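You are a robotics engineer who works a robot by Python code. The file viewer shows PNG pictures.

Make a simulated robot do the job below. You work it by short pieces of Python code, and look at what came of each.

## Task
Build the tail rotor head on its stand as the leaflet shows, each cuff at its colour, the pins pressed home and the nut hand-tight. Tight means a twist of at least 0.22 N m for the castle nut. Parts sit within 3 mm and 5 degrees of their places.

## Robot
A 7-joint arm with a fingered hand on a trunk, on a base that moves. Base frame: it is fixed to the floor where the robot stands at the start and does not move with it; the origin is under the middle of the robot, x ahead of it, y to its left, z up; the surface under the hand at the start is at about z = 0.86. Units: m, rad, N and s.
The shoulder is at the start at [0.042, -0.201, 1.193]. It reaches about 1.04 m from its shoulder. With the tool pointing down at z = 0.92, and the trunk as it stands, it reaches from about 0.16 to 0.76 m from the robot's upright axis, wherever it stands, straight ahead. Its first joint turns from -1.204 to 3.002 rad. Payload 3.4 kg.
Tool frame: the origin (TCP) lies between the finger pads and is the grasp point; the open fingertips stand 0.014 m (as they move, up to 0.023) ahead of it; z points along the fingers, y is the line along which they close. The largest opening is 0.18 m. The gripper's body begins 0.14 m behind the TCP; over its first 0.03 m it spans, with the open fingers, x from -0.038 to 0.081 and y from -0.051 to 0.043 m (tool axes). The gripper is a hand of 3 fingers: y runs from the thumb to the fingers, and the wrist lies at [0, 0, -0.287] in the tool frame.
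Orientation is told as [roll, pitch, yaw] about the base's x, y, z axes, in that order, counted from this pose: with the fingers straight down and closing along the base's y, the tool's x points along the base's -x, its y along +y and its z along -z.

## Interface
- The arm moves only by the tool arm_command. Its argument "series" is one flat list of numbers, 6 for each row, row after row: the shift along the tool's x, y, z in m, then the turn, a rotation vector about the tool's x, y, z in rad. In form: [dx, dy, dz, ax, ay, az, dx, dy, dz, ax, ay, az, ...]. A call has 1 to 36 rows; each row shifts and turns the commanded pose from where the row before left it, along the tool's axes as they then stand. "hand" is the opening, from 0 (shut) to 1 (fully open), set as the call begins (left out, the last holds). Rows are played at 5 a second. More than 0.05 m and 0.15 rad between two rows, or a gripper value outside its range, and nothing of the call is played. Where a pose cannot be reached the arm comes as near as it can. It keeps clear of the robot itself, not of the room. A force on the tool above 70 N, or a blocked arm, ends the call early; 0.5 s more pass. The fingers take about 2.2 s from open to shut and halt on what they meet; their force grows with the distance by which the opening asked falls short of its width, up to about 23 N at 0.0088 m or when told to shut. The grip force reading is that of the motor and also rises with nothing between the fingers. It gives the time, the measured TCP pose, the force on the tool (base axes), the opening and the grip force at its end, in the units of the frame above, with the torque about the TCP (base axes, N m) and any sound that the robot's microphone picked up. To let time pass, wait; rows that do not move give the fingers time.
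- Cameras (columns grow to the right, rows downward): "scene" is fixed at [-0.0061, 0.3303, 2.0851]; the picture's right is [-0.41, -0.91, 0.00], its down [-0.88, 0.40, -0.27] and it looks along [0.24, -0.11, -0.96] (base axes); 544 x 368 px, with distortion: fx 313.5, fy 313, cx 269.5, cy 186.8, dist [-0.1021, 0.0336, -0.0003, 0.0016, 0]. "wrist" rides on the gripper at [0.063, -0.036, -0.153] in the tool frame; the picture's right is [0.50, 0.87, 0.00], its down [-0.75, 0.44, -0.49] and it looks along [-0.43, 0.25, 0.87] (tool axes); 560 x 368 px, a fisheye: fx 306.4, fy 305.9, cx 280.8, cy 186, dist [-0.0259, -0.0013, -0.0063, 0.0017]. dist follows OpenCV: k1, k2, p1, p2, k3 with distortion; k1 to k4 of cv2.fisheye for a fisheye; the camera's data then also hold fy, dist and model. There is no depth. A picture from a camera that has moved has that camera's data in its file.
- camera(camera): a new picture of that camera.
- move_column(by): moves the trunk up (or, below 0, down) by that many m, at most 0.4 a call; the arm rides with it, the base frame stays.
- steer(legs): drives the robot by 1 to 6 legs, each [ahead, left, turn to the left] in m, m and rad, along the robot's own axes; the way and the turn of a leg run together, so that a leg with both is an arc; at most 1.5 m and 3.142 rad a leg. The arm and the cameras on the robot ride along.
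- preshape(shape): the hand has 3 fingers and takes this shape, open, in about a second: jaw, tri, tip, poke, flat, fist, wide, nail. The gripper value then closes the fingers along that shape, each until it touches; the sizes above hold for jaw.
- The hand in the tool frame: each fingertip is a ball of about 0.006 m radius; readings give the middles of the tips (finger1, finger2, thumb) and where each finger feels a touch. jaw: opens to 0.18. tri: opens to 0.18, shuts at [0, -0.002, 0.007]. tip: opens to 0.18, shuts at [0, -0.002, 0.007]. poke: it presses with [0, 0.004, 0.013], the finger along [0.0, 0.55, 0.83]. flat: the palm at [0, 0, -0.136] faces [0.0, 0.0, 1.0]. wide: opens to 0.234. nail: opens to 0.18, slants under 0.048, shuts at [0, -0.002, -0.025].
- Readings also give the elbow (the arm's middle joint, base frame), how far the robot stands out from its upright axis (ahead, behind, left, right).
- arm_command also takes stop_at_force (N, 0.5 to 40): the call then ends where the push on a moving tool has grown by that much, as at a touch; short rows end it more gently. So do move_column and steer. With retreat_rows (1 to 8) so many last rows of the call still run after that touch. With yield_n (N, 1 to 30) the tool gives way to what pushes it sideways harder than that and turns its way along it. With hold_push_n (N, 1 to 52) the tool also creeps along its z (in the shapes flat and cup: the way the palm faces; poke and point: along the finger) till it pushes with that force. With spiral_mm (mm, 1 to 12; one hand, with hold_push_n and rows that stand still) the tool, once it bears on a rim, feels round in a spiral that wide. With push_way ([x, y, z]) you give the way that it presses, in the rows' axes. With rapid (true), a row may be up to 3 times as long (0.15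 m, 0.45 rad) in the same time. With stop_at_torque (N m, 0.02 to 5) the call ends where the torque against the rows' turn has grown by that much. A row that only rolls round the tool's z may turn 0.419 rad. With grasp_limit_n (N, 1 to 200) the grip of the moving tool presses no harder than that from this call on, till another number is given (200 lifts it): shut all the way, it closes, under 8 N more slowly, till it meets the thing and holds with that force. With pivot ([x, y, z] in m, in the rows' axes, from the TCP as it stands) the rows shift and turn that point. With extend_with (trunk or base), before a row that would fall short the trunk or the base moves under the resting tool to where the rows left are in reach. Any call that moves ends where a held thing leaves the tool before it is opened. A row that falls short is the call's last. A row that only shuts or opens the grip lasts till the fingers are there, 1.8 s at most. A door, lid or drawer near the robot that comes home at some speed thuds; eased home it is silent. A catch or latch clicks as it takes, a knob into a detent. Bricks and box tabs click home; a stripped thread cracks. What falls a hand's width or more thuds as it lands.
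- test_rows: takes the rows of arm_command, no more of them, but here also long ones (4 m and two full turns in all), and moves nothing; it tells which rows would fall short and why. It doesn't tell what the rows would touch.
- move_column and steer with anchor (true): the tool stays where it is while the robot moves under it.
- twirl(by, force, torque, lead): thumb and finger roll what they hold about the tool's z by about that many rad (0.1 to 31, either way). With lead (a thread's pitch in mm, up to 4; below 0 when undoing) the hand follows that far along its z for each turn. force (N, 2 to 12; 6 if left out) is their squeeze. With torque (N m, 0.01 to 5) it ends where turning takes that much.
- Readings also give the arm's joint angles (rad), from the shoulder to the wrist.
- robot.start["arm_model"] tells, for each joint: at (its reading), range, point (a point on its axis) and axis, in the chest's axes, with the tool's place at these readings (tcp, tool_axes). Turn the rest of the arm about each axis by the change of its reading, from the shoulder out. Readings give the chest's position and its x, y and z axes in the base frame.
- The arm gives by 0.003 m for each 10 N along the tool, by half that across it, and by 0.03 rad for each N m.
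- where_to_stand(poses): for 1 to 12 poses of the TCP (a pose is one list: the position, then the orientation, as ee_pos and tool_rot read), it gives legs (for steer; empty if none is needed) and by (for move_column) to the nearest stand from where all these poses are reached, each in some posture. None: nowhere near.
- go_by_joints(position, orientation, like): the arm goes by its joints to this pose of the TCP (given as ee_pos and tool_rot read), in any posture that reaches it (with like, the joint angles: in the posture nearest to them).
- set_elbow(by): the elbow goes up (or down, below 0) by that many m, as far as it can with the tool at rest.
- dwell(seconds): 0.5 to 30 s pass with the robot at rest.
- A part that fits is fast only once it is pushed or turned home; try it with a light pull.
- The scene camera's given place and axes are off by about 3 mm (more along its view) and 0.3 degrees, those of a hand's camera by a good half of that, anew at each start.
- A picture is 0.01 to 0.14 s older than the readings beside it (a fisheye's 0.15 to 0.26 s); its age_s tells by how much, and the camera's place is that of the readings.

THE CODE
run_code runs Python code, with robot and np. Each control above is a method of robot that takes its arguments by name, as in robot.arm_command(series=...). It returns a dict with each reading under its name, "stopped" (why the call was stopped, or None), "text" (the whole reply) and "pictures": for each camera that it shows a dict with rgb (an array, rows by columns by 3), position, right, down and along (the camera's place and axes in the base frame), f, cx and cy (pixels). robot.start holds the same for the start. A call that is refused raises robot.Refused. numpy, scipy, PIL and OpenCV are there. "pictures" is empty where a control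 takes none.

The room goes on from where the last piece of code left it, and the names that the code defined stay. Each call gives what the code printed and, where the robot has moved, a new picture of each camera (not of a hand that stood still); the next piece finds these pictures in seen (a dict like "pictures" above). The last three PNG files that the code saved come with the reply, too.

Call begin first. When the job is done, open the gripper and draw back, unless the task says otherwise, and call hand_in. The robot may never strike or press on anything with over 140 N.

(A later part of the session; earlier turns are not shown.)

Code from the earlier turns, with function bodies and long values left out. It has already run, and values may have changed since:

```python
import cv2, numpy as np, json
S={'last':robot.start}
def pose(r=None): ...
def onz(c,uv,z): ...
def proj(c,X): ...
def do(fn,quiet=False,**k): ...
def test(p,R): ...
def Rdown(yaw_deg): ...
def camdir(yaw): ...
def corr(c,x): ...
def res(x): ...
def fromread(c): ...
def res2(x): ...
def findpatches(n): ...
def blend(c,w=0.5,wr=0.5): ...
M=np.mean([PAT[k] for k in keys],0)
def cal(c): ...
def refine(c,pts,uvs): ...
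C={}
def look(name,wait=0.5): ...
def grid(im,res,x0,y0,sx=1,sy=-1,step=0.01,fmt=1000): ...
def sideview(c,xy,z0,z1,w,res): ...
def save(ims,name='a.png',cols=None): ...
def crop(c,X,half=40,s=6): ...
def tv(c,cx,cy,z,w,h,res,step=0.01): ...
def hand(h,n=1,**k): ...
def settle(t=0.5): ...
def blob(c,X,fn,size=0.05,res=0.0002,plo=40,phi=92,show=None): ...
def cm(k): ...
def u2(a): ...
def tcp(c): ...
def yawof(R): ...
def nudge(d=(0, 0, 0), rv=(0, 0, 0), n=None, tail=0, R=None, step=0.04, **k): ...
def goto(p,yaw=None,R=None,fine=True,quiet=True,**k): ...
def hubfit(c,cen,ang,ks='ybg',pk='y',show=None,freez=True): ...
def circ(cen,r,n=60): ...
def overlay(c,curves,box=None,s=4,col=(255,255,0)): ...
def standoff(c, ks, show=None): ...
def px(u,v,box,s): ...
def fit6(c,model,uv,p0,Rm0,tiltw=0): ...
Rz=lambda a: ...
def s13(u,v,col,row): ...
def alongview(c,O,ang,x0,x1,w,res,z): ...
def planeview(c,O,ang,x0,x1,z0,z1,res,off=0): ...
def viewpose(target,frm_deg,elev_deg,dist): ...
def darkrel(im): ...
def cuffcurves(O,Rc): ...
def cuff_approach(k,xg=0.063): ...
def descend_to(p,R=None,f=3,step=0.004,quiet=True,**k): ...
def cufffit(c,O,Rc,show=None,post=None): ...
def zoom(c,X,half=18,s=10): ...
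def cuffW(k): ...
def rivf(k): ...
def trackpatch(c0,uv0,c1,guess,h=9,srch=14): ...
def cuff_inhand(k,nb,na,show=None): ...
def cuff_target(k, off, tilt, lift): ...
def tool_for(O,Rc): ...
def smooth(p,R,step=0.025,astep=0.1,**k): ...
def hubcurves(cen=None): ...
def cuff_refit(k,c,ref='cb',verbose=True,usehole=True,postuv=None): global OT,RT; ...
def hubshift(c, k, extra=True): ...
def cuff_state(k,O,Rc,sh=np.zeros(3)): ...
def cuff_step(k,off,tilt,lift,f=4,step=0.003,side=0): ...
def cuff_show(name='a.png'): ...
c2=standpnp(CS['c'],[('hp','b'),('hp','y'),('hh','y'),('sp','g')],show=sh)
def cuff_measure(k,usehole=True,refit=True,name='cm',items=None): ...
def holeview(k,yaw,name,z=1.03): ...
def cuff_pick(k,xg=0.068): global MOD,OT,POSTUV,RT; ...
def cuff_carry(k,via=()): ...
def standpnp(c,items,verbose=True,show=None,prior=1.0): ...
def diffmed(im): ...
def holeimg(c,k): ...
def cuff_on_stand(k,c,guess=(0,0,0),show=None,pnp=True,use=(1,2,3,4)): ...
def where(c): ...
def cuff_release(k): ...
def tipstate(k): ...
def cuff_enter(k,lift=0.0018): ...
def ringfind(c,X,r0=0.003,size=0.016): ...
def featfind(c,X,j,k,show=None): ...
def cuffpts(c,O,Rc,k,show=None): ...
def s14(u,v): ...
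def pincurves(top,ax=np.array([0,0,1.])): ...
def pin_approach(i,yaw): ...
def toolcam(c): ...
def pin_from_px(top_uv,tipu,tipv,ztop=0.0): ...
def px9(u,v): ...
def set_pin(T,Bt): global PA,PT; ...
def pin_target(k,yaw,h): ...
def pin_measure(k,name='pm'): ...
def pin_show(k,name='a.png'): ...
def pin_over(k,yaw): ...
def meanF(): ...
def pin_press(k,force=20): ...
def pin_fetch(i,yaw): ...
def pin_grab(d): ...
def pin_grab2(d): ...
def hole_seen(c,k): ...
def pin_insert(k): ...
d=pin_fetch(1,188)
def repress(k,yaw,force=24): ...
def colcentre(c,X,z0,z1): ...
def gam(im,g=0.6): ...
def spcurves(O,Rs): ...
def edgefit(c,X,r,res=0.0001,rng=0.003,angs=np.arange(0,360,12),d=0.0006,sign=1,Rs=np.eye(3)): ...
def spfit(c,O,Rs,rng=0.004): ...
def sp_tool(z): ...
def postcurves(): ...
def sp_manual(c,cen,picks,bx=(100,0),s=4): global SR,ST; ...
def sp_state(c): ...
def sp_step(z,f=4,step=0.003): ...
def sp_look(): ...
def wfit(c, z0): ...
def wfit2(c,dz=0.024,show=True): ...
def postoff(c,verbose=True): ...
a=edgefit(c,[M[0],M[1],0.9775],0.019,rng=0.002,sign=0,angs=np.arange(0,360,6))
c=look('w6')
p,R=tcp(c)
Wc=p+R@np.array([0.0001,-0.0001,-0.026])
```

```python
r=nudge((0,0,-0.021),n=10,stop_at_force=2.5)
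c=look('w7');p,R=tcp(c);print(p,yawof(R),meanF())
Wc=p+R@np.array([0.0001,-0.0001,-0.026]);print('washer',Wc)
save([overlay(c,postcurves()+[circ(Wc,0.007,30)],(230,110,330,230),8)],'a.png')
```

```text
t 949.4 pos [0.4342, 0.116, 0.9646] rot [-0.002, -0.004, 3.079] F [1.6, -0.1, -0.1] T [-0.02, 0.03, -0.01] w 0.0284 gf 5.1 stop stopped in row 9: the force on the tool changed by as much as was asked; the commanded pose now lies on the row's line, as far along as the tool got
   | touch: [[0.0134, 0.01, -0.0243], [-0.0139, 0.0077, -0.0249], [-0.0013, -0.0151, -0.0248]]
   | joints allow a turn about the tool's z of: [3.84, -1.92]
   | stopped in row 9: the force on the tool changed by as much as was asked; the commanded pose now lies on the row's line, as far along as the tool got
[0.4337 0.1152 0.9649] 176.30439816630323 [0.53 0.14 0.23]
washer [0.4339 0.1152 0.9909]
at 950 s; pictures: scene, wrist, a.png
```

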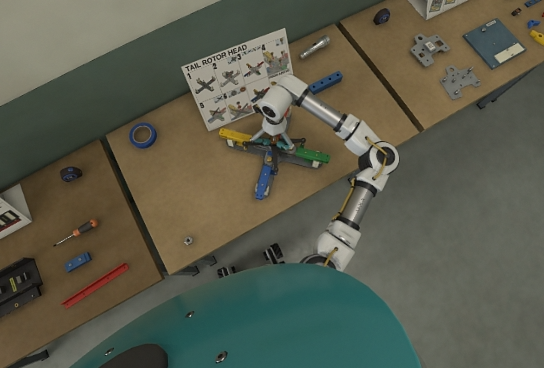

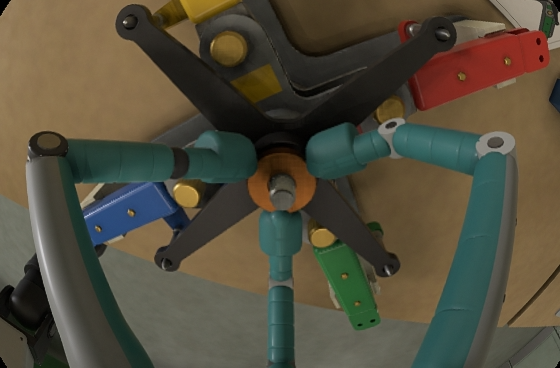

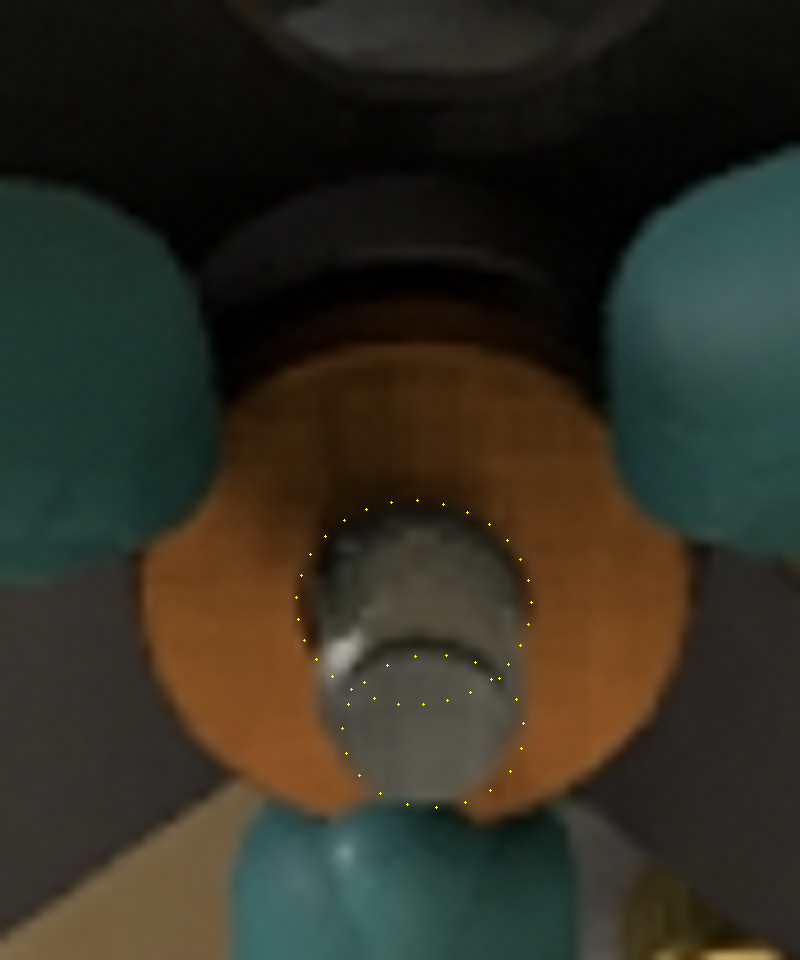

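```python
for i in range(4):
    r=nudge((0,0,-0.0015),n=1,quiet=True)
    c=look('w8');p,R=tcp(c);F=meanF();print(p,F)
    if F[2]>2: break
save([overlay(c,postcurves(),(230,110,330,230),8)],'a.png')
```

```text
[0.434  0.1152 0.9645] [-0.64 -0.57  2.47]
at 951 s; pictures: scene, wrist, a.png
```

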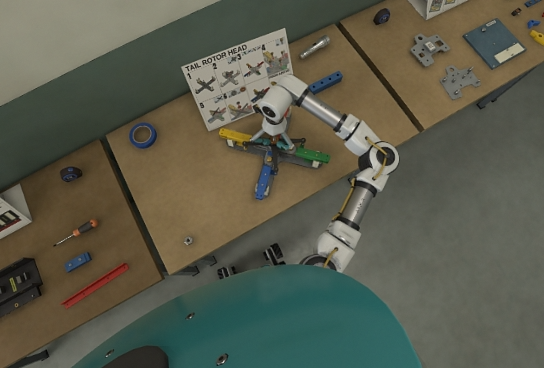

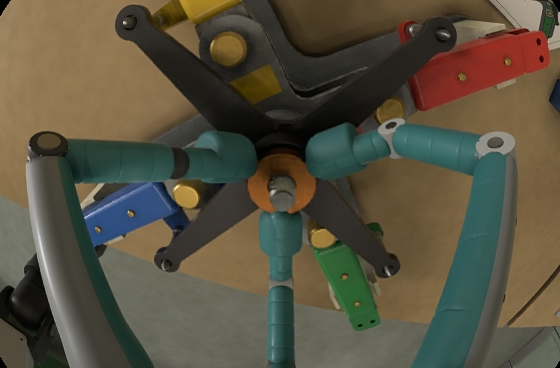

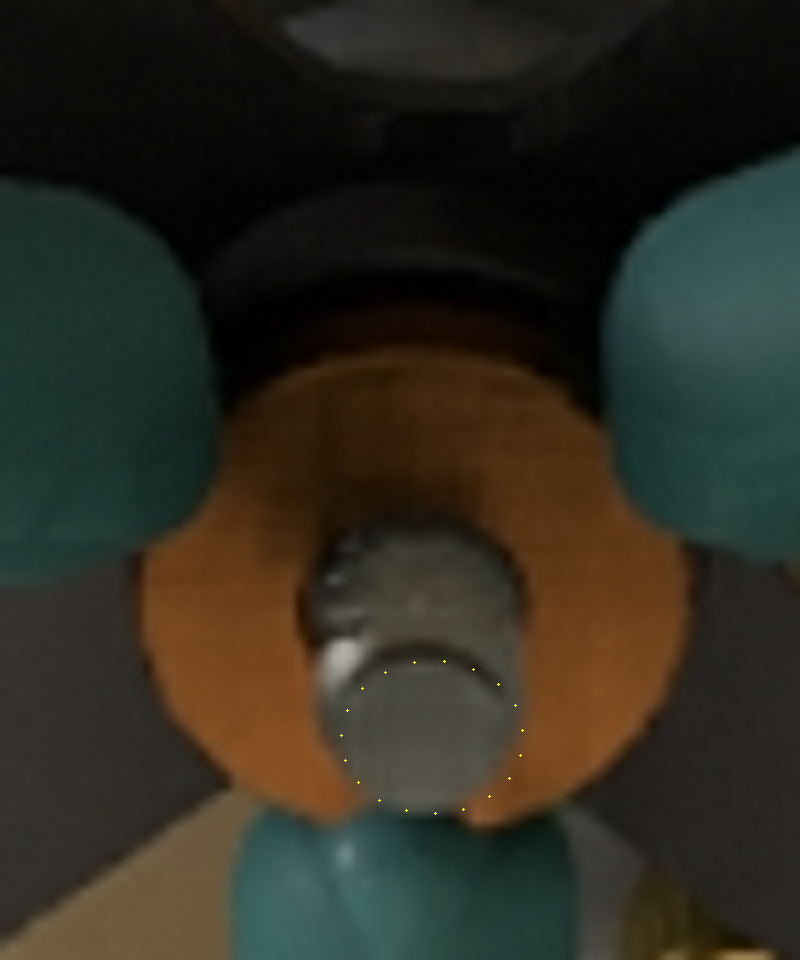

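```python
nudge((0,0,0.0006),n=1,quiet=True)
hand(0.25,4,grasp_limit_n=200)
nudge((0,0,0.02),n=3,quiet=True);settle(0.3)
nudge((0,0,0.05),n=3,quiet=True);settle(0.3)
c=look('w9');p,R=tcp(c);print(p)
# stand off to see the stack from the side
d=camdir(176);print(d)
smooth([M[0]+0.05*np.cos(np.radians(26)),M[1]+0.05*np.sin(np.radians(26)),1.03],Rdown(176));settle(0.6)
c2=look('w10')
save([sideview(c,M,0.93,1.02,0.09,0.00015),sideview(c2,M,0.93,1.02,0.09,0.00015)],'a.png')
```

```text
t 952.7 pos [0.4333, 0.1145, 0.9631] rot [-0.002, -0.002, 3.079] F [0.4, 0.4, 0.6] T [0.02, 0.02, 0.02] w 0.0459 gf 0.0 stop None
   | mean force: [-0.05, -0.18, 1.04]
   | joints allow a turn about the tool's z of: [3.84, -1.92]
Traceback (most recent call last):
  File "code125", line 3, in <module>
    nudge((0,0,0.02),n=3,quiet=True);settle(0.3)
                                     ~~~~~~^^^^^
  File "code19", line 2, in settle
    def settle(t=0.5): return do('dwell',seconds=t,quiet=True)
                              ~~^^^^^^^^^^^^^^^^^^^^^^^^^^^^^^
  File "code3", line 17, in do
    r=getattr(robot,fn)(**k)
Refused: 0.3 is not a number from 0.5 to 30
at 954 s; pictures: scene, wrist
```

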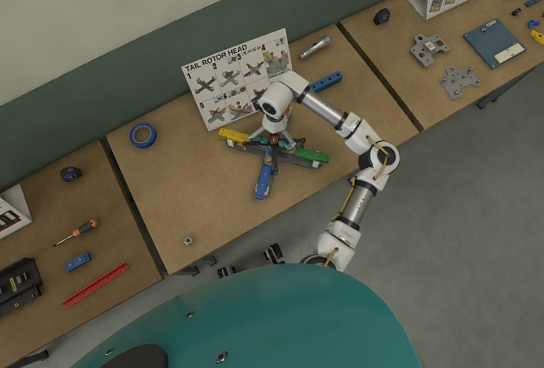

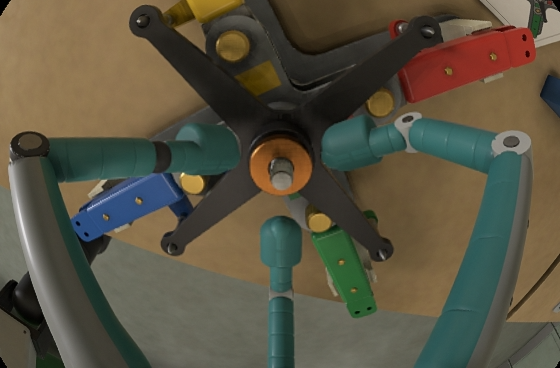

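```python
nudge((0,0,0.045),n=3,quiet=True);settle()
c=look('w9');p,R=tcp(c);print(p)
smooth([M[0]+0.06*np.cos(np.radians(26)),M[1]+0.06*np.sin(np.radians(26)),1.02],Rdown(176));settle(0.6)
c2=look('w10')
save([sideview(c,M,0.93,1.02,0.09,0.00015),sideview(c2,M,0.93,1.02,0.09,0.00015)],'a.png')
print(c['position'],c2['position'])
```

```text
[0.433  0.1138 1.0285]
[0.4976 0.1461 1.1815] [0.5516 0.1716 1.1731]
at 959 s; pictures: scene, wrist, a.png
```

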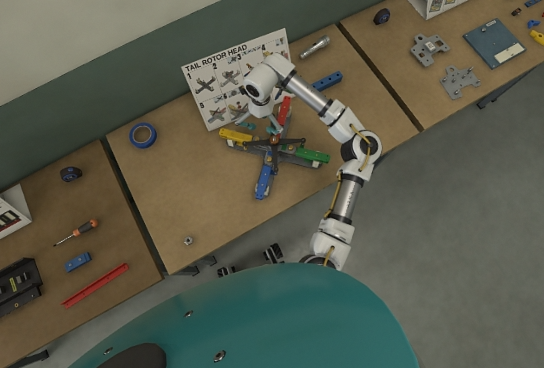

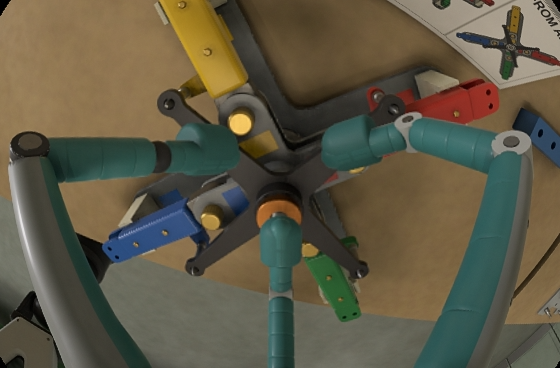

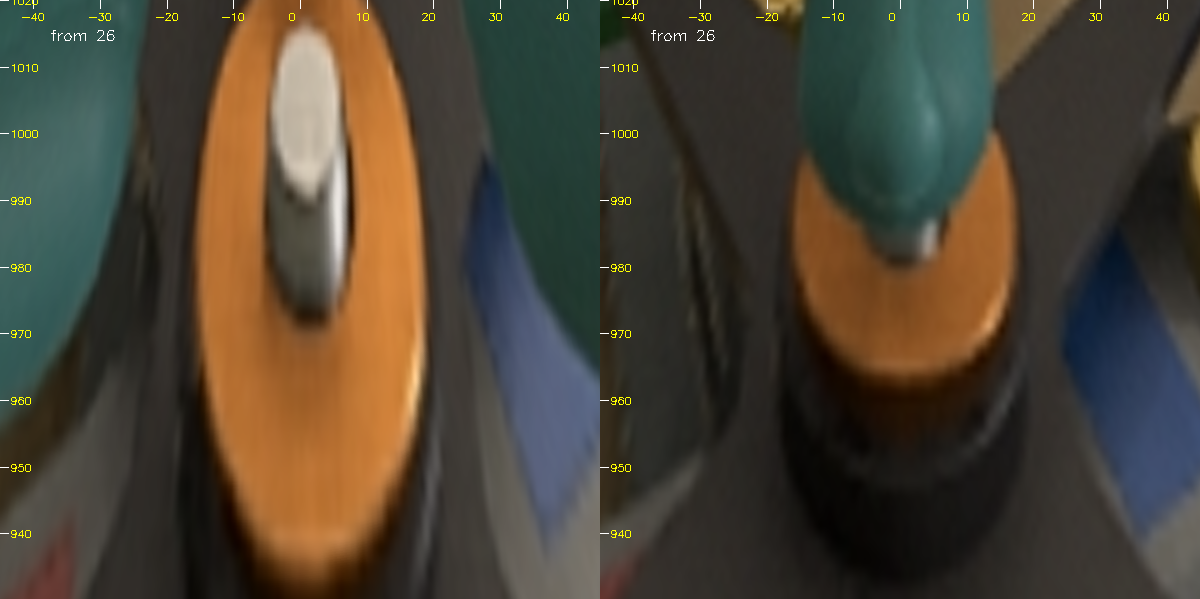

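```python
smooth([M[0]+0.05*np.cos(np.radians(26))-0.04*np.sin(np.radians(26)),M[1]+0.05*np.sin(np.radians(26))+0.04*np.cos(np.radians(26)),1.02],Rdown(176));settle(0.6)
c3=look('w11')
def orfit(c,z,r):
    d=dict(c);im=c['rgb'].astype(np.float32);g=np.clip(im[...,0]-im[...,2]*1.3,0,255);d['rgb']=np.repeat(g[...,None],3,2)+20
    return edgefit(d,[M[0],M[1],z],r,rng=0.004,sign=-1,angs=np.arange(0,360,6),d=0.0005)
for z in (0.984,0.986,0.988,0.990,0.992):
    print(z,[(((a:=orfit(cc,z,0.0162))[0][:2]-M[:2])*1e3).round(1).tolist()+[round(a[2],2)] for cc in (C['w9'],C['w10'],C['w11'])])
ims=[]
for cc in (C['w9'],C['w10'],C['w11']):
    u,v=proj(cc,[M[0],M[1],0.985]).astype(int)
    ims.append(overlay(cc,[circ([M[0],M[1],0.989],0.0162,30),circ([M[0],M[1],0.981],0.019,30),circ([M[0],M[1],0.965],0.019,30),circ([M[0],M[1],1.004],0.005,12)],(u-40,v-45,u+40,v+35),6))
save(ims,'a.png')
```

```text
0.984 [[-3.5, 0.2, 0.51], [1.4, 1.3, 0.34], [-3.8, -3.0, 0.4]]
0.986 [[-2.7, 0.5, 0.55], [2.2, 1.9, 0.35], [-2.6, -2.4, 0.42]]
0.988 [[-1.9, 0.7, 0.58], [3.2, 2.3, 0.35], [-1.3, -1.3, 0.45]]
0.99 [[-1.2, 0.9, 0.62], [4.4, 2.7, 0.36], [-0.3, -0.2, 0.48]]
0.992 [[-0.2, 1.1, 0.65], [2.5, 1.9, 0.36], [0.4, 0.9, 0.5]]
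at 961 s; pictures: scene, wrist, a.png
```

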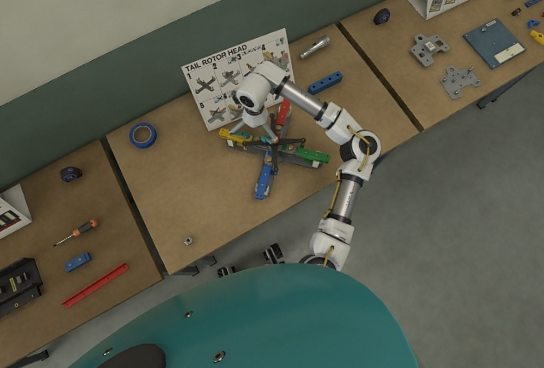

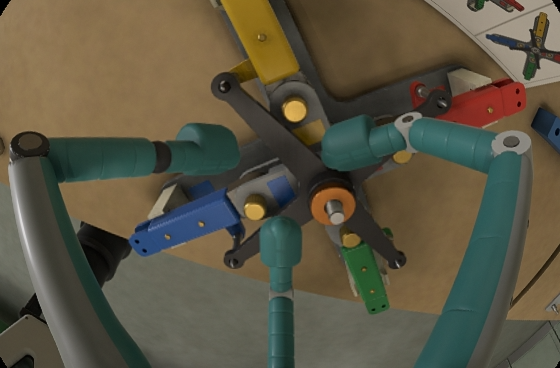

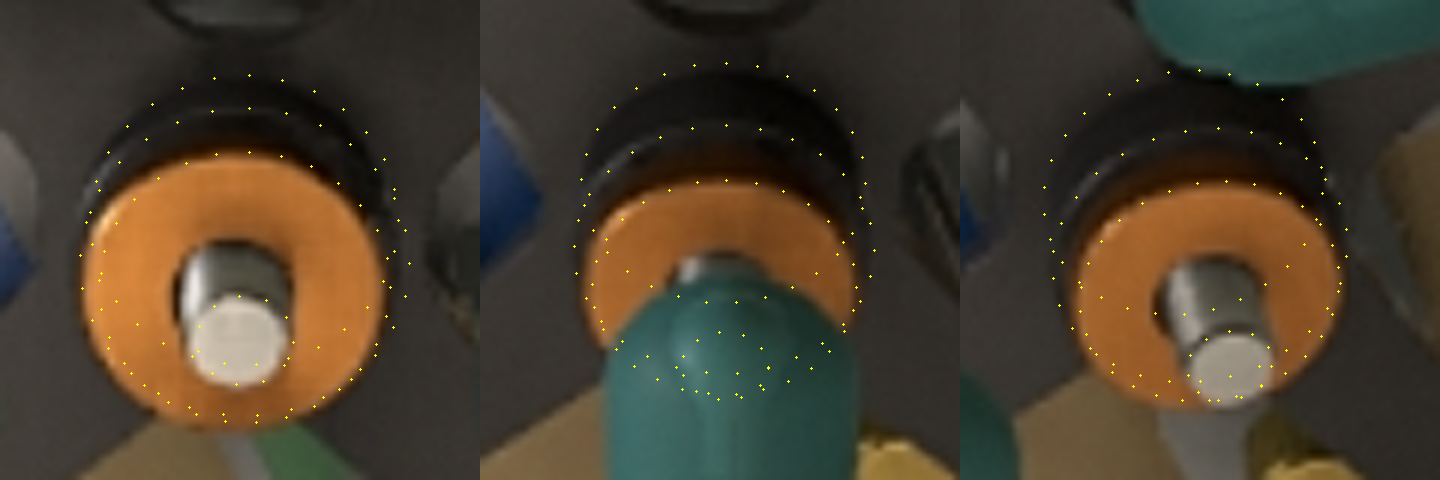

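```python
p,R=pose()
smooth([p[0],p[1],1.08],Rdown(176));settle()
do('preshape',shape='tip',quiet=True);hand(0.3,6,quiet=True)
NUT=np.array([0.2331,0.5696,0.872])
smooth([NUT[0],NUT[1],1.08],Rdown(210));settle()
smooth([NUT[0],NUT[1],0.93],Rdown(210));settle()
goto([NUT[0],NUT[1],0.905],210)
c=look('n1');print(S['last']['text'])
def hexa(cen,af,a0,n=6):
    V=[np.array(cen)+af/2/np.cos(np.pi/6)*u2(a0+30+60*k) for k in range(7)]
    return np.vstack([np.linspace(V[k],V[k+1],n,endpoint=False) for k in range(6)])
u,v=proj(c,NUT).astype(int)
save([overlay(c,[hexa(NUT,0.03,0),hexa(NUT-[0,0,0.013],0.03,0),circ(NUT,0.0062,16)],(u-45,v-45,u+45,v+45),9)],'a.png')
```

```text
t: 979.8
ee_pos: [0.2337, 0.5703, 0.9028]
tool_rot: [-0.003, -0.002, -2.62]
force: [0.9, 0.5, 0.0]
mean force: [-0.21, -0.13, 0.22]
ft_torque: [0.04, -0.02, -0.05]
grip_width: 0.0531
gripper_force: 0.0
shape: tip
fingertips: [[0.0283, 0.0156, 0.0069], [-0.0276, 0.0166, 0.0075], [0.0004, -0.033, 0.0069]]
joint angles: [1.695, 0.065, -1.641, 1.794, -1.531, 1.494, -0.368]
elbow: [0.3179, 0.2254, 1.2217]
trunk travel left (down, up): [-0.306, 0.236]
robot x, y, heading: [-0.1071, 0.4218, -0.002]
stands out: [0.493, 0.278, 0.27, 0.272]
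chest position: [-0.0833, 0.4188, 1.1992]
chest axes: [[0.9975, -0.0014, -0.0702], [0.0015, 1.0, 0.0014], [0.0702, -0.0015, 0.9975]]
at 980 s; pictures: scene, wrist, a.png
```

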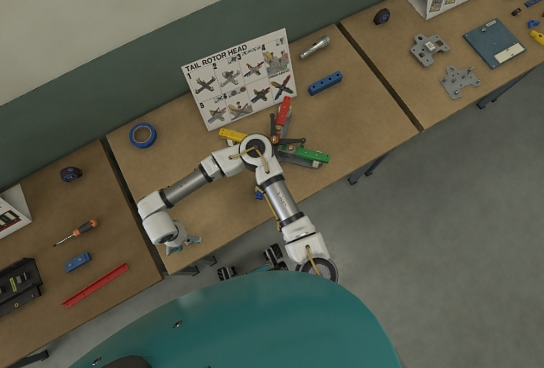

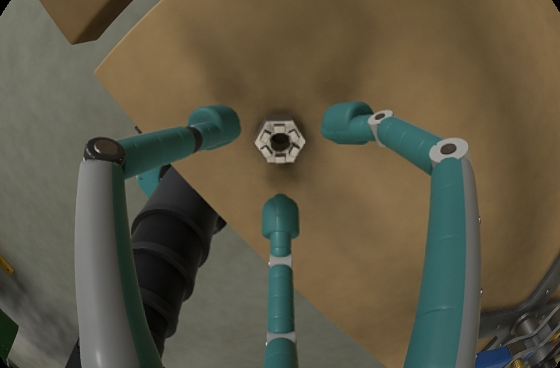

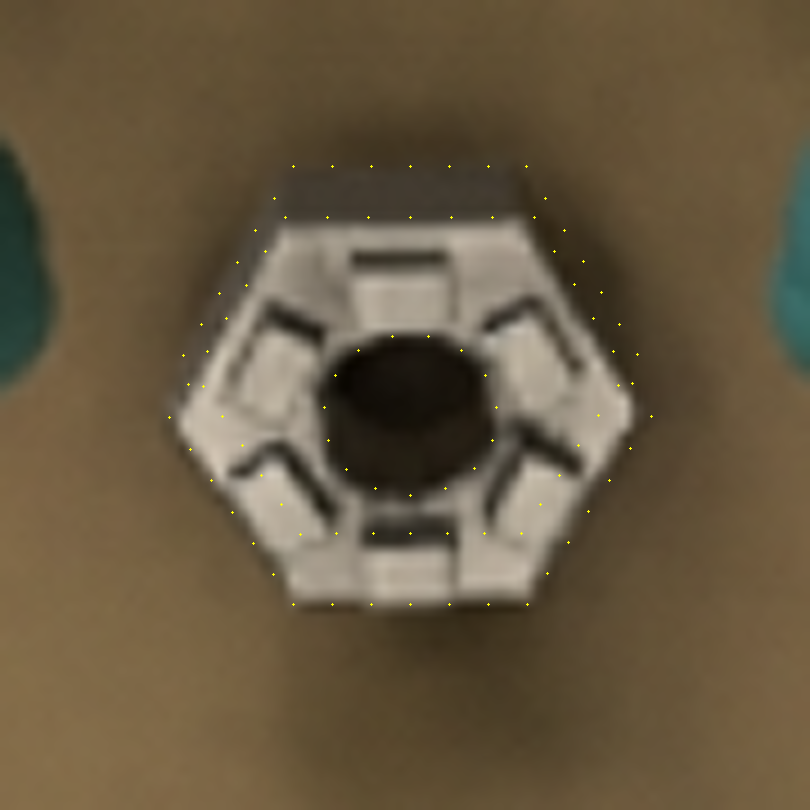

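```python
hand(0.24,2,quiet=True)
r=descend_to([NUT[0]-0.0003,NUT[1]+0.0002,0.872],Rdown(210),f=2.5,step=0.003)
c=look('n2');p,R=tcp(c);print(p,meanF(),S['last'].get('touch'))
u,v=proj(c,NUT).astype(int)
save([overlay(c,[hexa(NUT,0.0295,0),circ(NUT,0.0062,16),circ([p[0],p[1],0.872],0.0005,4)],(u-55,v-55,u+55,v+55),8)],'a.png')
```

```text
t 984.4 pos [0.233, 0.572, 0.8743] rot [0.004, 0.005, -2.62] F [0.0, -0.2, 0.0] T [0.03, -0.01, 0.03] w 0.0438 gf 0.1 stop stopped in row 11: the force on the tool changed by as much as was asked; the commanded pose now lies on the row's line, as far along as the tool got
   | joints allow a turn about the tool's z of: [3.316, -2.618]
   | stopped in row 11: the force on the tool changed by as much as was asked; the commanded pose now lies on the row's line, as far along as the tool got
[0.2337 0.5709 0.8746] [0.18 0.23 0.35] None
at 985 s; pictures: scene, wrist, a.png
```

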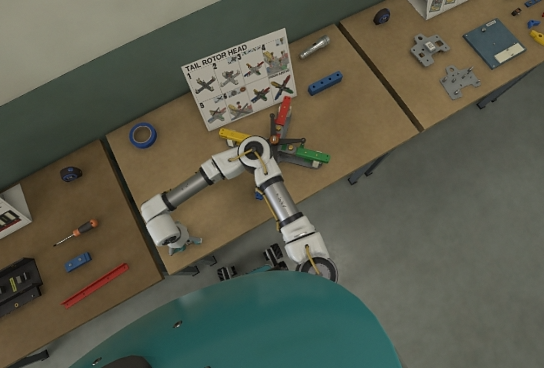

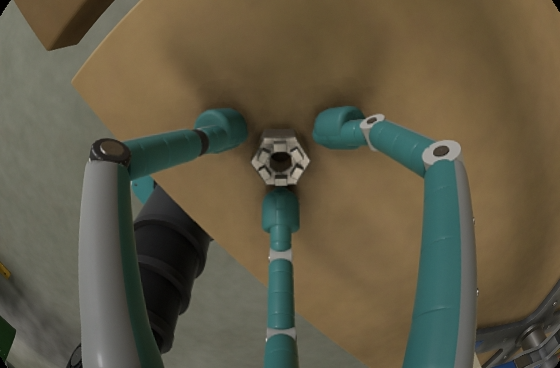

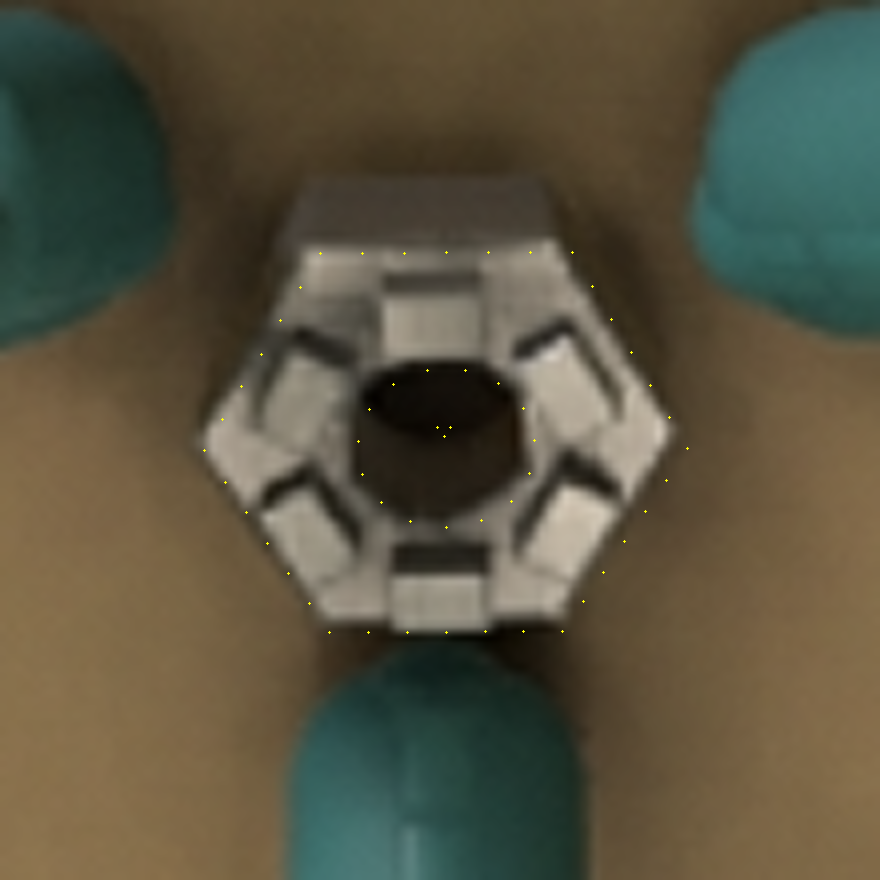

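```python
nudge((0,0,0.0005),n=1,quiet=True)
hand(0,3,grasp_limit_n=7)
hand(0,2,grasp_limit_n=12)
c=look('n3');p,R=tcp(c);print(p,meanF());zN0=p[2]
nudge((0,0,0.024),n=3)
c2=look('n4');print(S['last']['text'])
save([overlay(cc,[],(225,105,335,215),6) for cc in (c,c2)],'a.png')
```

```text
t 987.4 pos [0.2335, 0.5723, 0.8743] rot [0.006, 0.005, -2.62] F [0.3, -1.0, 1.6] T [-0.04, 0.0, 0.03] w 0.0275 gf 7.1 stop None
   | mean force: [-0.21, -0.31, 0.96]
   | touch: [[0.0121, 0.0081, 0.0064], [-0.0151, 0.0079, 0.0098], [-0.0005, -0.0138, 0.0075]]
   | joints allow a turn about the tool's z of: [3.316, -2.618]
t 988.0 pos [0.2336, 0.5707, 0.8743] rot [0.006, 0.003, -2.62] F [0.0, -0.6, 0.3] T [-0.06, 0.03, 0.0] w 0.0275 gf 12.1 stop None
   | mean force: [-0.9, -0.67, 1.77]
   | touch: [[0.0122, 0.0084, 0.0069], [-0.0151, 0.0081, 0.0082], [-0.0005, -0.0142, 0.0072]]
   | joints allow a turn about the tool's z of: [3.316, -2.618]
[0.2338 0.5704 0.8743] [-0.68 -0.8   1.4 ]
t 989.6 pos [0.2346, 0.5707, 0.899] rot [0.004, 0.005, -2.621] F [0.2, -0.5, -1.2] T [0.0, -0.01, 0.02] w 0.0274 gf 12.6 stop None
   | touch: [[0.0124, 0.0071, 0.0069], [-0.0142, 0.0084, 0.0068], [-0.0001, -0.0137, 0.0069]]
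   | joints allow a turn about the tool's z of: [3.316, -2.618]
t: 990.1
ee_pos: [0.2348, 0.5703, 0.8992]
tool_rot: [0.004, 0.005, -2.62]
force: [0.5, -0.1, -1.1]
mean force: [-0.27, -0.14, -0.64]
ft_torque: [-0.01, -0.03, 0.02]
grip_width: 0.0274
gripper_force: 12.5
shape: tip
fingertips: [[0.0164, 0.0094, 0.0069], [-0.0166, 0.0101, 0.0069], [0.0001, -0.018, 0.0064]]
touch: [[0.0113, 0.0089, 0.0066], [-0.0134, 0.0081, 0.0071], [-0.0004, -0.0136, 0.007]]
joint angles: [1.689, 0.059, -1.648, 1.794, -1.545, 1.492, -0.361]
elbow: [0.3193, 0.2285, 1.2169]
trunk travel left (down, up): [-0.306, 0.236]
robot x, y, heading: [-0.1071, 0.4218, -0.002]
stands out: [0.492, 0.278, 0.27, 0.271]
chest position: [-0.0833, 0.4188, 1.1992]
chest axes: [[0.9975, -0.0014, -0.0702], [0.0015, 1.0, 0.0014], [0.0702, -0.0015, 0.9975]]
at 990 s; pictures: scene, wrist, a.png
```

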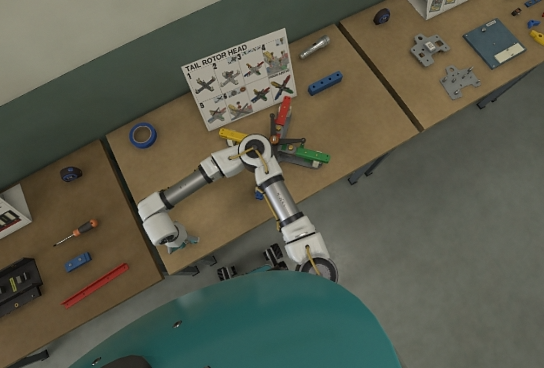

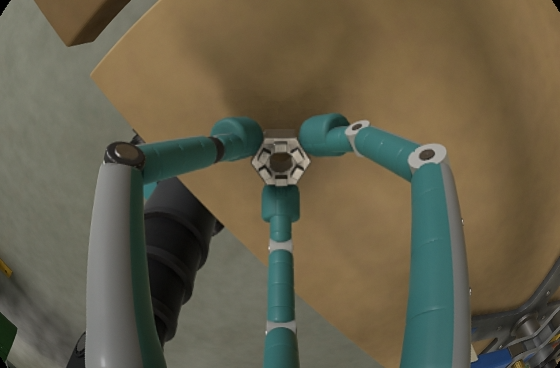

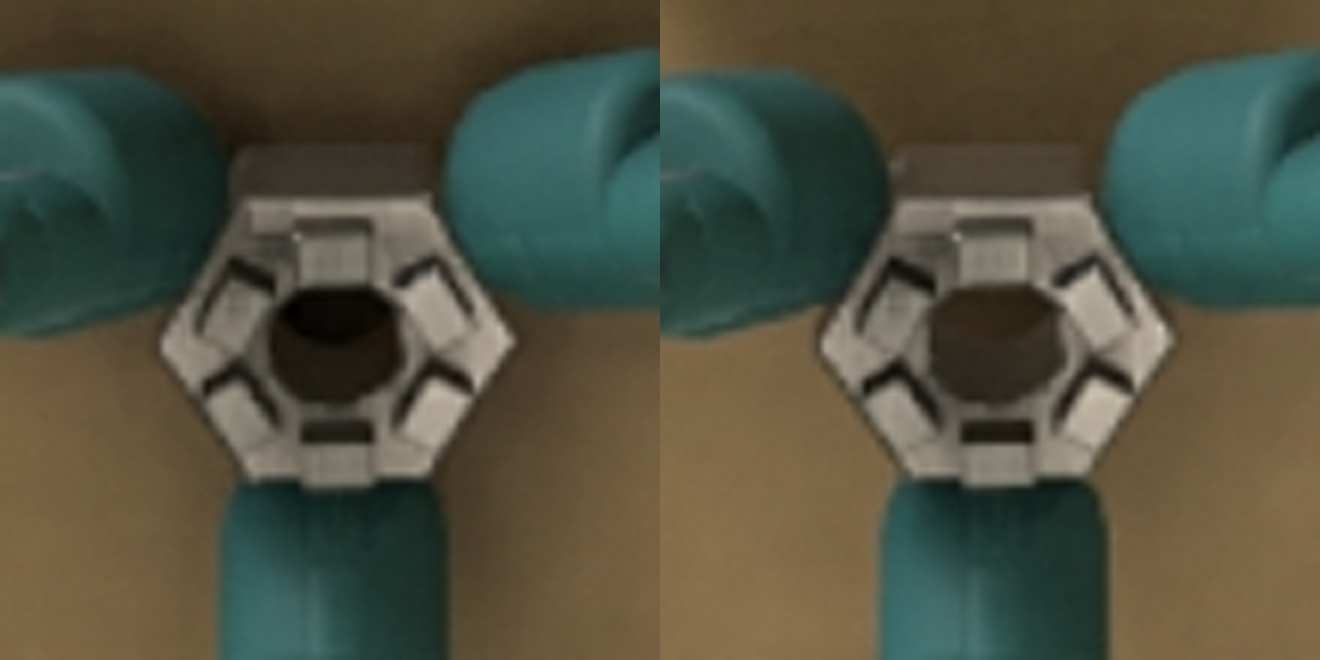

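```python
p,R=tcp(c2)
uv=np.array([[160,345],[237,199],[430,197],[516,341],[432,478],[250,478]])
uv=(uv+0.5)/6-0.5+[225,105]
for dz in (0.001,0.002,0.003,0.004):
    X=np.array([onz(c2,q,p[2]-dz) for q in uv]);cen=X.mean(0)
    print(dz,(R.T@(cen-p)*1e3).round(2),(np.linalg.norm(X-cen,axis=1)*1e3).round(2))
smooth([p[0],p[1],1.08],Rdown(210),step=0.02);settle()
smooth([M[0],M[1],1.08],Rdown(176),step=0.025);settle()
goto([M[0],M[1],1.045],176)
c=look('n5');p,R=tcp(c);print(S['last']['text']);print(p)
save([overlay(c,postcurves()+[hexa(p+R@[0,0,0.002],0.0293,176-210)],(225,85,335,215),7)],'a.png')
```

```text
0.001 [-0.17 -0.03  1.  ] [16.47 16.87 16.59 16.55 17.02 16.6 ]
0.002 [-0.57  0.2   2.  ] [16.58 16.98 16.7  16.66 17.13 16.71]
0.003 [-0.97  0.44  3.  ] [16.68 17.09 16.81 16.77 17.25 16.81]
0.004 [-1.37  0.68  4.  ] [16.79 17.2  16.91 16.88 17.36 16.92]
t: 1003.2
ee_pos: [0.4331, 0.1142, 1.0443]
tool_rot: [0.006, -0.002, 3.07]
force: [0.0, 0.3, -0.3]
mean force: [0.34, 0.4, -0.71]
ft_torque: [0.0, 0.01, 0.0]
grip_width: 0.0276
gripper_force: 12.1
shape: tip
fingertips: [[0.0156, 0.0094, 0.0059], [-0.0176, 0.0088, 0.0069], [0.0002, -0.0176, 0.0067]]
touch: [[0.013, 0.0062, 0.0056], [-0.0141, 0.0074, 0.0069], [0.0002, -0.0155, 0.0067]]
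joint angles: [1.827, 1.012, -1.475, 1.564, -1.48, 1.831, -0.934]
elbow: [0.1573, -0.0909, 1.2428]
trunk travel left (down, up): [-0.305, 0.238]
robot x, y, heading: [-0.1071, 0.4217, -0.002]
stands out: [0.629, 0.277, 0.27, 0.59]
chest position: [-0.0828, 0.4144, 1.197]
chest axes: [[0.9974, -0.0011, -0.0714], [0.0015, 1.0, 0.0052], [0.0714, -0.0053, 0.9974]]
[0.4329 0.1143 1.0449]
at 1003 s; pictures: scene, wrist, a.png
```

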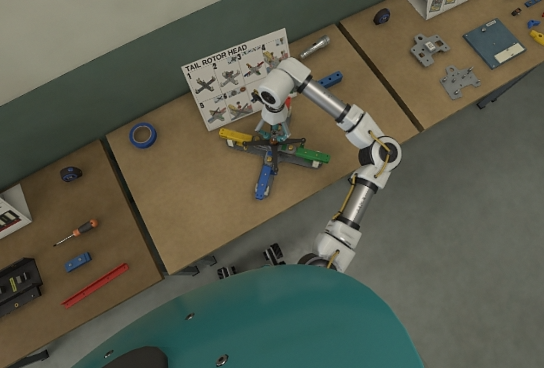

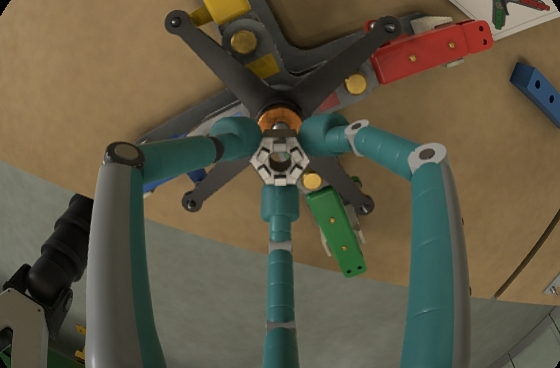

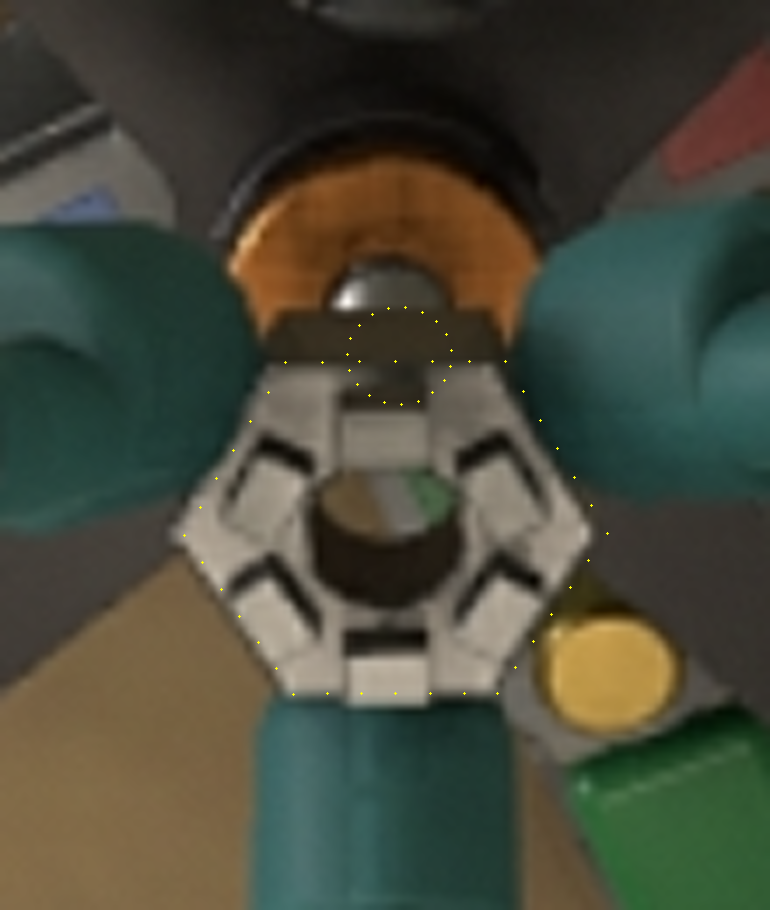

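```python
def hexfit(c,dz=0.002,af=0.029):
    p,R=tcp(c);yaw=yawof(R)
    g=cv2.GaussianBlur(np.log(c['rgb'].astype(np.float32).mean(2)+8),(0,0),0.5)
    def sc(x,y,a):
        cen=p+R@np.array([x,y,dz])
        def s(af_):
            uv=proj(c,hexa(cen,af_,yaw-210+a,8)).astype(np.float32)
            return cv2.remap(g,uv[None,:,0],uv[None,:,1],cv2.INTER_LINEAR)[0]
        return np.sqrt(np.clip(s(af-0.001)-s(af+0.001),0,None)).mean()
    b=max(((sc(x,y,a),x,y,a) for x in np.arange(-.002,.0021,.0004) for y in np.arange(-.002,.0021,.0004) for a in (-3,0,3)))
    b=max(((sc(b[1]+x,b[2]+y,b[3]+a),b[1]+x,b[2]+y,b[3]+a) for x in np.arange(-.0004,.00041,.0001) for y in np.arange(-.0004,.00041,.0001) for a in (-1.5,0,1.5)))
    return np.array([b[1],b[2],dz]),b[3],b[0]
print(hexfit(C['n4']),hexfit(C['n5']))
goto([M[0],M[1],1.024],176)
c=look('n6');p,R=tcp(c);o=hexfit(c);print(p,o,'nut',p+R@o[0])
def nv(c):
    p,R=tcp(c);o=hexfit(c);cen=p+R@o[0]
    return overlay(c,postcurves()+[hexa(cen,0.029,yawof(R)-210+o[1]),circ(cen-[0,0,0.013],0.0062,24),circ([M[0],M[1],0.989],0.017,40)],(240,100,320,200),8)
i1=nv(c)
print(test([M[0],M[1],1.024],Rdown(276))['text'])
smooth([M[0],M[1],1.028],Rdown(276));settle()
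goto([M[0],M[1],1.024],276)
c=look('n7');p,R=tcp(c);o=hexfit(c);print(p,o,'nut',p+R@o[0]);print(S['last']['text'])
save([i1,nv(c)],'a.png')
```

```text
(array([-0.0007,  0.0001,  0.002 ]), 1.5, np.float32(0.6824588)) (array([-0.0006, -0.0006,  0.002 ]), 0, np.float32(0.69534445))
[0.4339 0.1139 1.0248] (array([-0.0006, -0.0006,  0.002 ]), 0, np.float32(0.7133897)) nut [0.4334 0.1146 1.0228]
every row is in reach
fingertips at the last pose, as now bent (base frame): [[0.441, 0.132, 1.018], [0.444, 0.099, 1.017], [0.416, 0.114, 1.017]]
every row is in reach
fingertips at the last pose, as now bent (base frame): [[0.441, 0.132, 1.018], [0.444, 0.099, 1.017], [0.416, 0.114, 1.017]]
[0.4342 0.1147 1.023 ] (array([ 0.0003, -0.0005,  0.002 ]), 1.5, np.float32(0.52477056)) nut [0.4337 0.115  1.021 ]
t: 1014.8
ee_pos: [0.4336, 0.115, 1.0231]
tool_rot: [0.0, 0.004, -1.459]
force: [0.3, -0.2, -0.5]
mean force: [0.18, 0.5, -0.91]
ft_torque: [0.0, -0.01, 0.0]
grip_width: 0.0269
gripper_force: 12.3
shape: tip
fingertips: [[0.0161, 0.0092, 0.0069], [-0.0176, 0.0088, 0.0069], [0.0002, -0.0176, 0.0067]]
touch: [[0.013, 0.0074, 0.0072], [-0.0141, 0.0088, 0.0068], [-0.0004, -0.0138, 0.007]]
joint angles: [1.747, 1.026, -1.435, 1.581, -1.513, 1.799, -2.688]
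elbow: [0.1564, -0.0951, 1.2319]
trunk travel left (down, up): [-0.309, 0.234]
robot x, y, heading: [-0.1071, 0.4218, -0.002]
stands out: [0.628, 0.277, 0.27, 0.594]
chest position: [-0.0845, 0.4144, 1.2025]
chest axes: [[0.9977, -0.0011, -0.0678], [0.0015, 1.0, 0.0052], [0.0677, -0.0053, 0.9977]]
at 1015 s; pictures: scene, wrist, a.png
```

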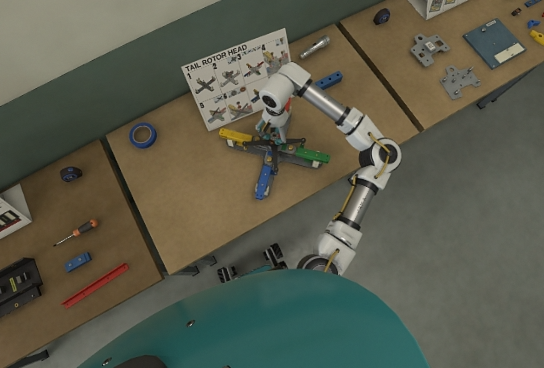

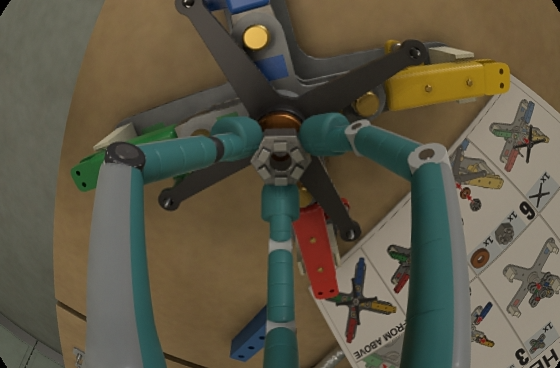

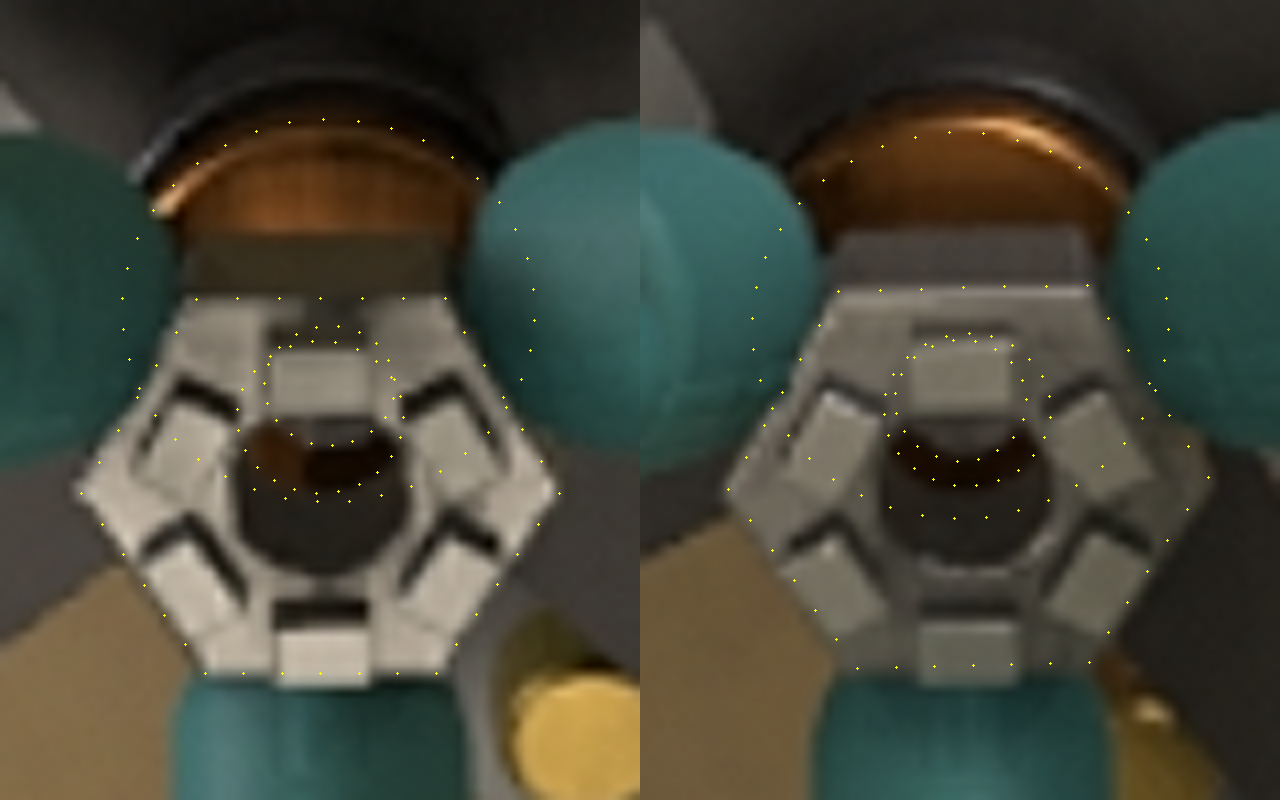

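```python
r=nudge((0,0,-0.010),n=8,stop_at_force=2.5)
c=look('n8');p,R=tcp(c);o=hexfit(c);print(p,o,'nut',p+R@o[0],meanF())
save([nv(c)],'a.png')
```

```text
t 1016.9 pos [0.4338, 0.1142, 1.0143] rot [0.0, 0.004, -1.459] F [0.2, -0.3, -0.5] T [0.01, -0.03, 0.0] w 0.027 gf 12.0 stop None
   | touch: [[0.0135, 0.0072, 0.0064], [-0.0139, 0.0076, 0.0072], [-0.0005, -0.0152, 0.0072]]
   | joints allow a turn about the tool's z of: [5.585, -0.175]
[0.4344 0.1146 1.0137] (array([ 0.0001, -0.0005,  0.002 ]), 3, np.float32(0.5351651)) nut [0.4339 0.1146 1.0117] [-0.43 -0.17 -0.48]
at 1017 s; pictures: scene, wrist, a.png
```

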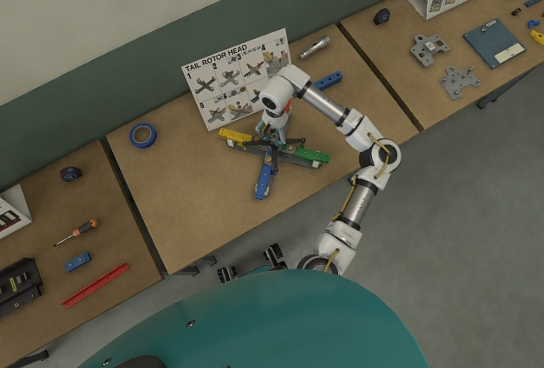

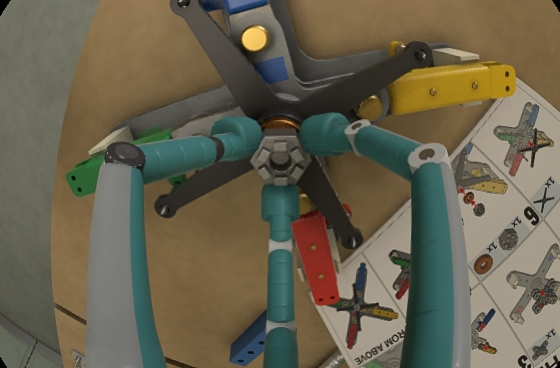

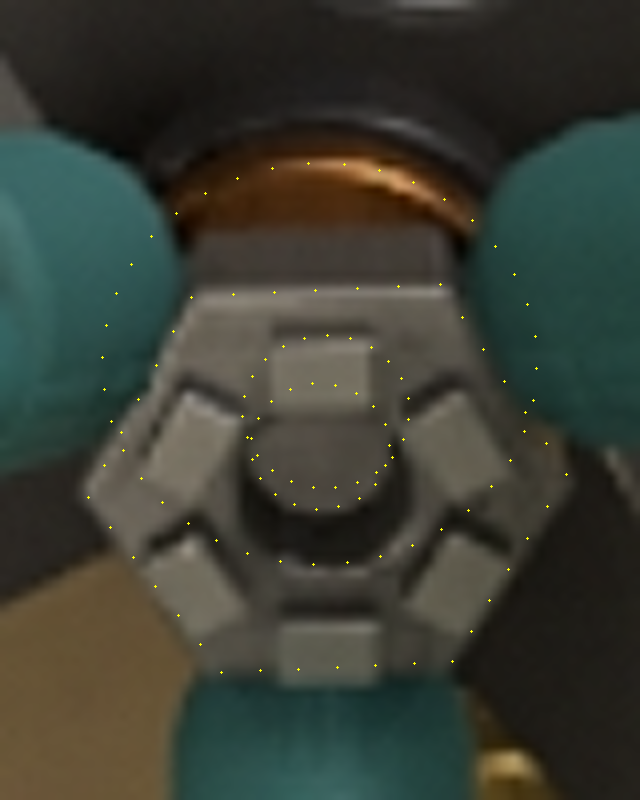

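```python
r=nudge((0,0,-0.010),n=10,stop_at_force=2.5)
c=look('n9');p,R=tcp(c);o=hexfit(c);print(p,o,'nut',p+R@o[0],meanF())
save([nv(c)],'a.png')
```

```text
t 1018.5 pos [0.4333, 0.1139, 1.0119] rot [0.0, 0.004, -1.461] F [-0.4, -0.7, -0.5] T [-0.01, 0.01, -0.02] w 0.027 gf 11.5 stop stopped in row 3: the force on the tool changed by as much as was asked; the commanded pose now lies on the row's line, as far along as the tool got
   | touch: [[0.013, 0.0068, 0.0072], [-0.014, 0.0079, 0.0069], [0.0003, -0.0143, 0.0065]]
   | joints allow a turn about the tool's z of: [5.585, -0.175]
   | stopped in row 3: the force on the tool changed by as much as was asked; the commanded pose now lies on the row's line, as far along as the tool got
[0.4338 0.1143 1.012 ] (array([-0.0001, -0.0005,  0.002 ]), 3, np.float32(0.54198813)) nut [0.4333 0.1142 1.01  ] [ 0.24 -0.96 -1.04]
at 1019 s; pictures: scene, wrist, a.png
```

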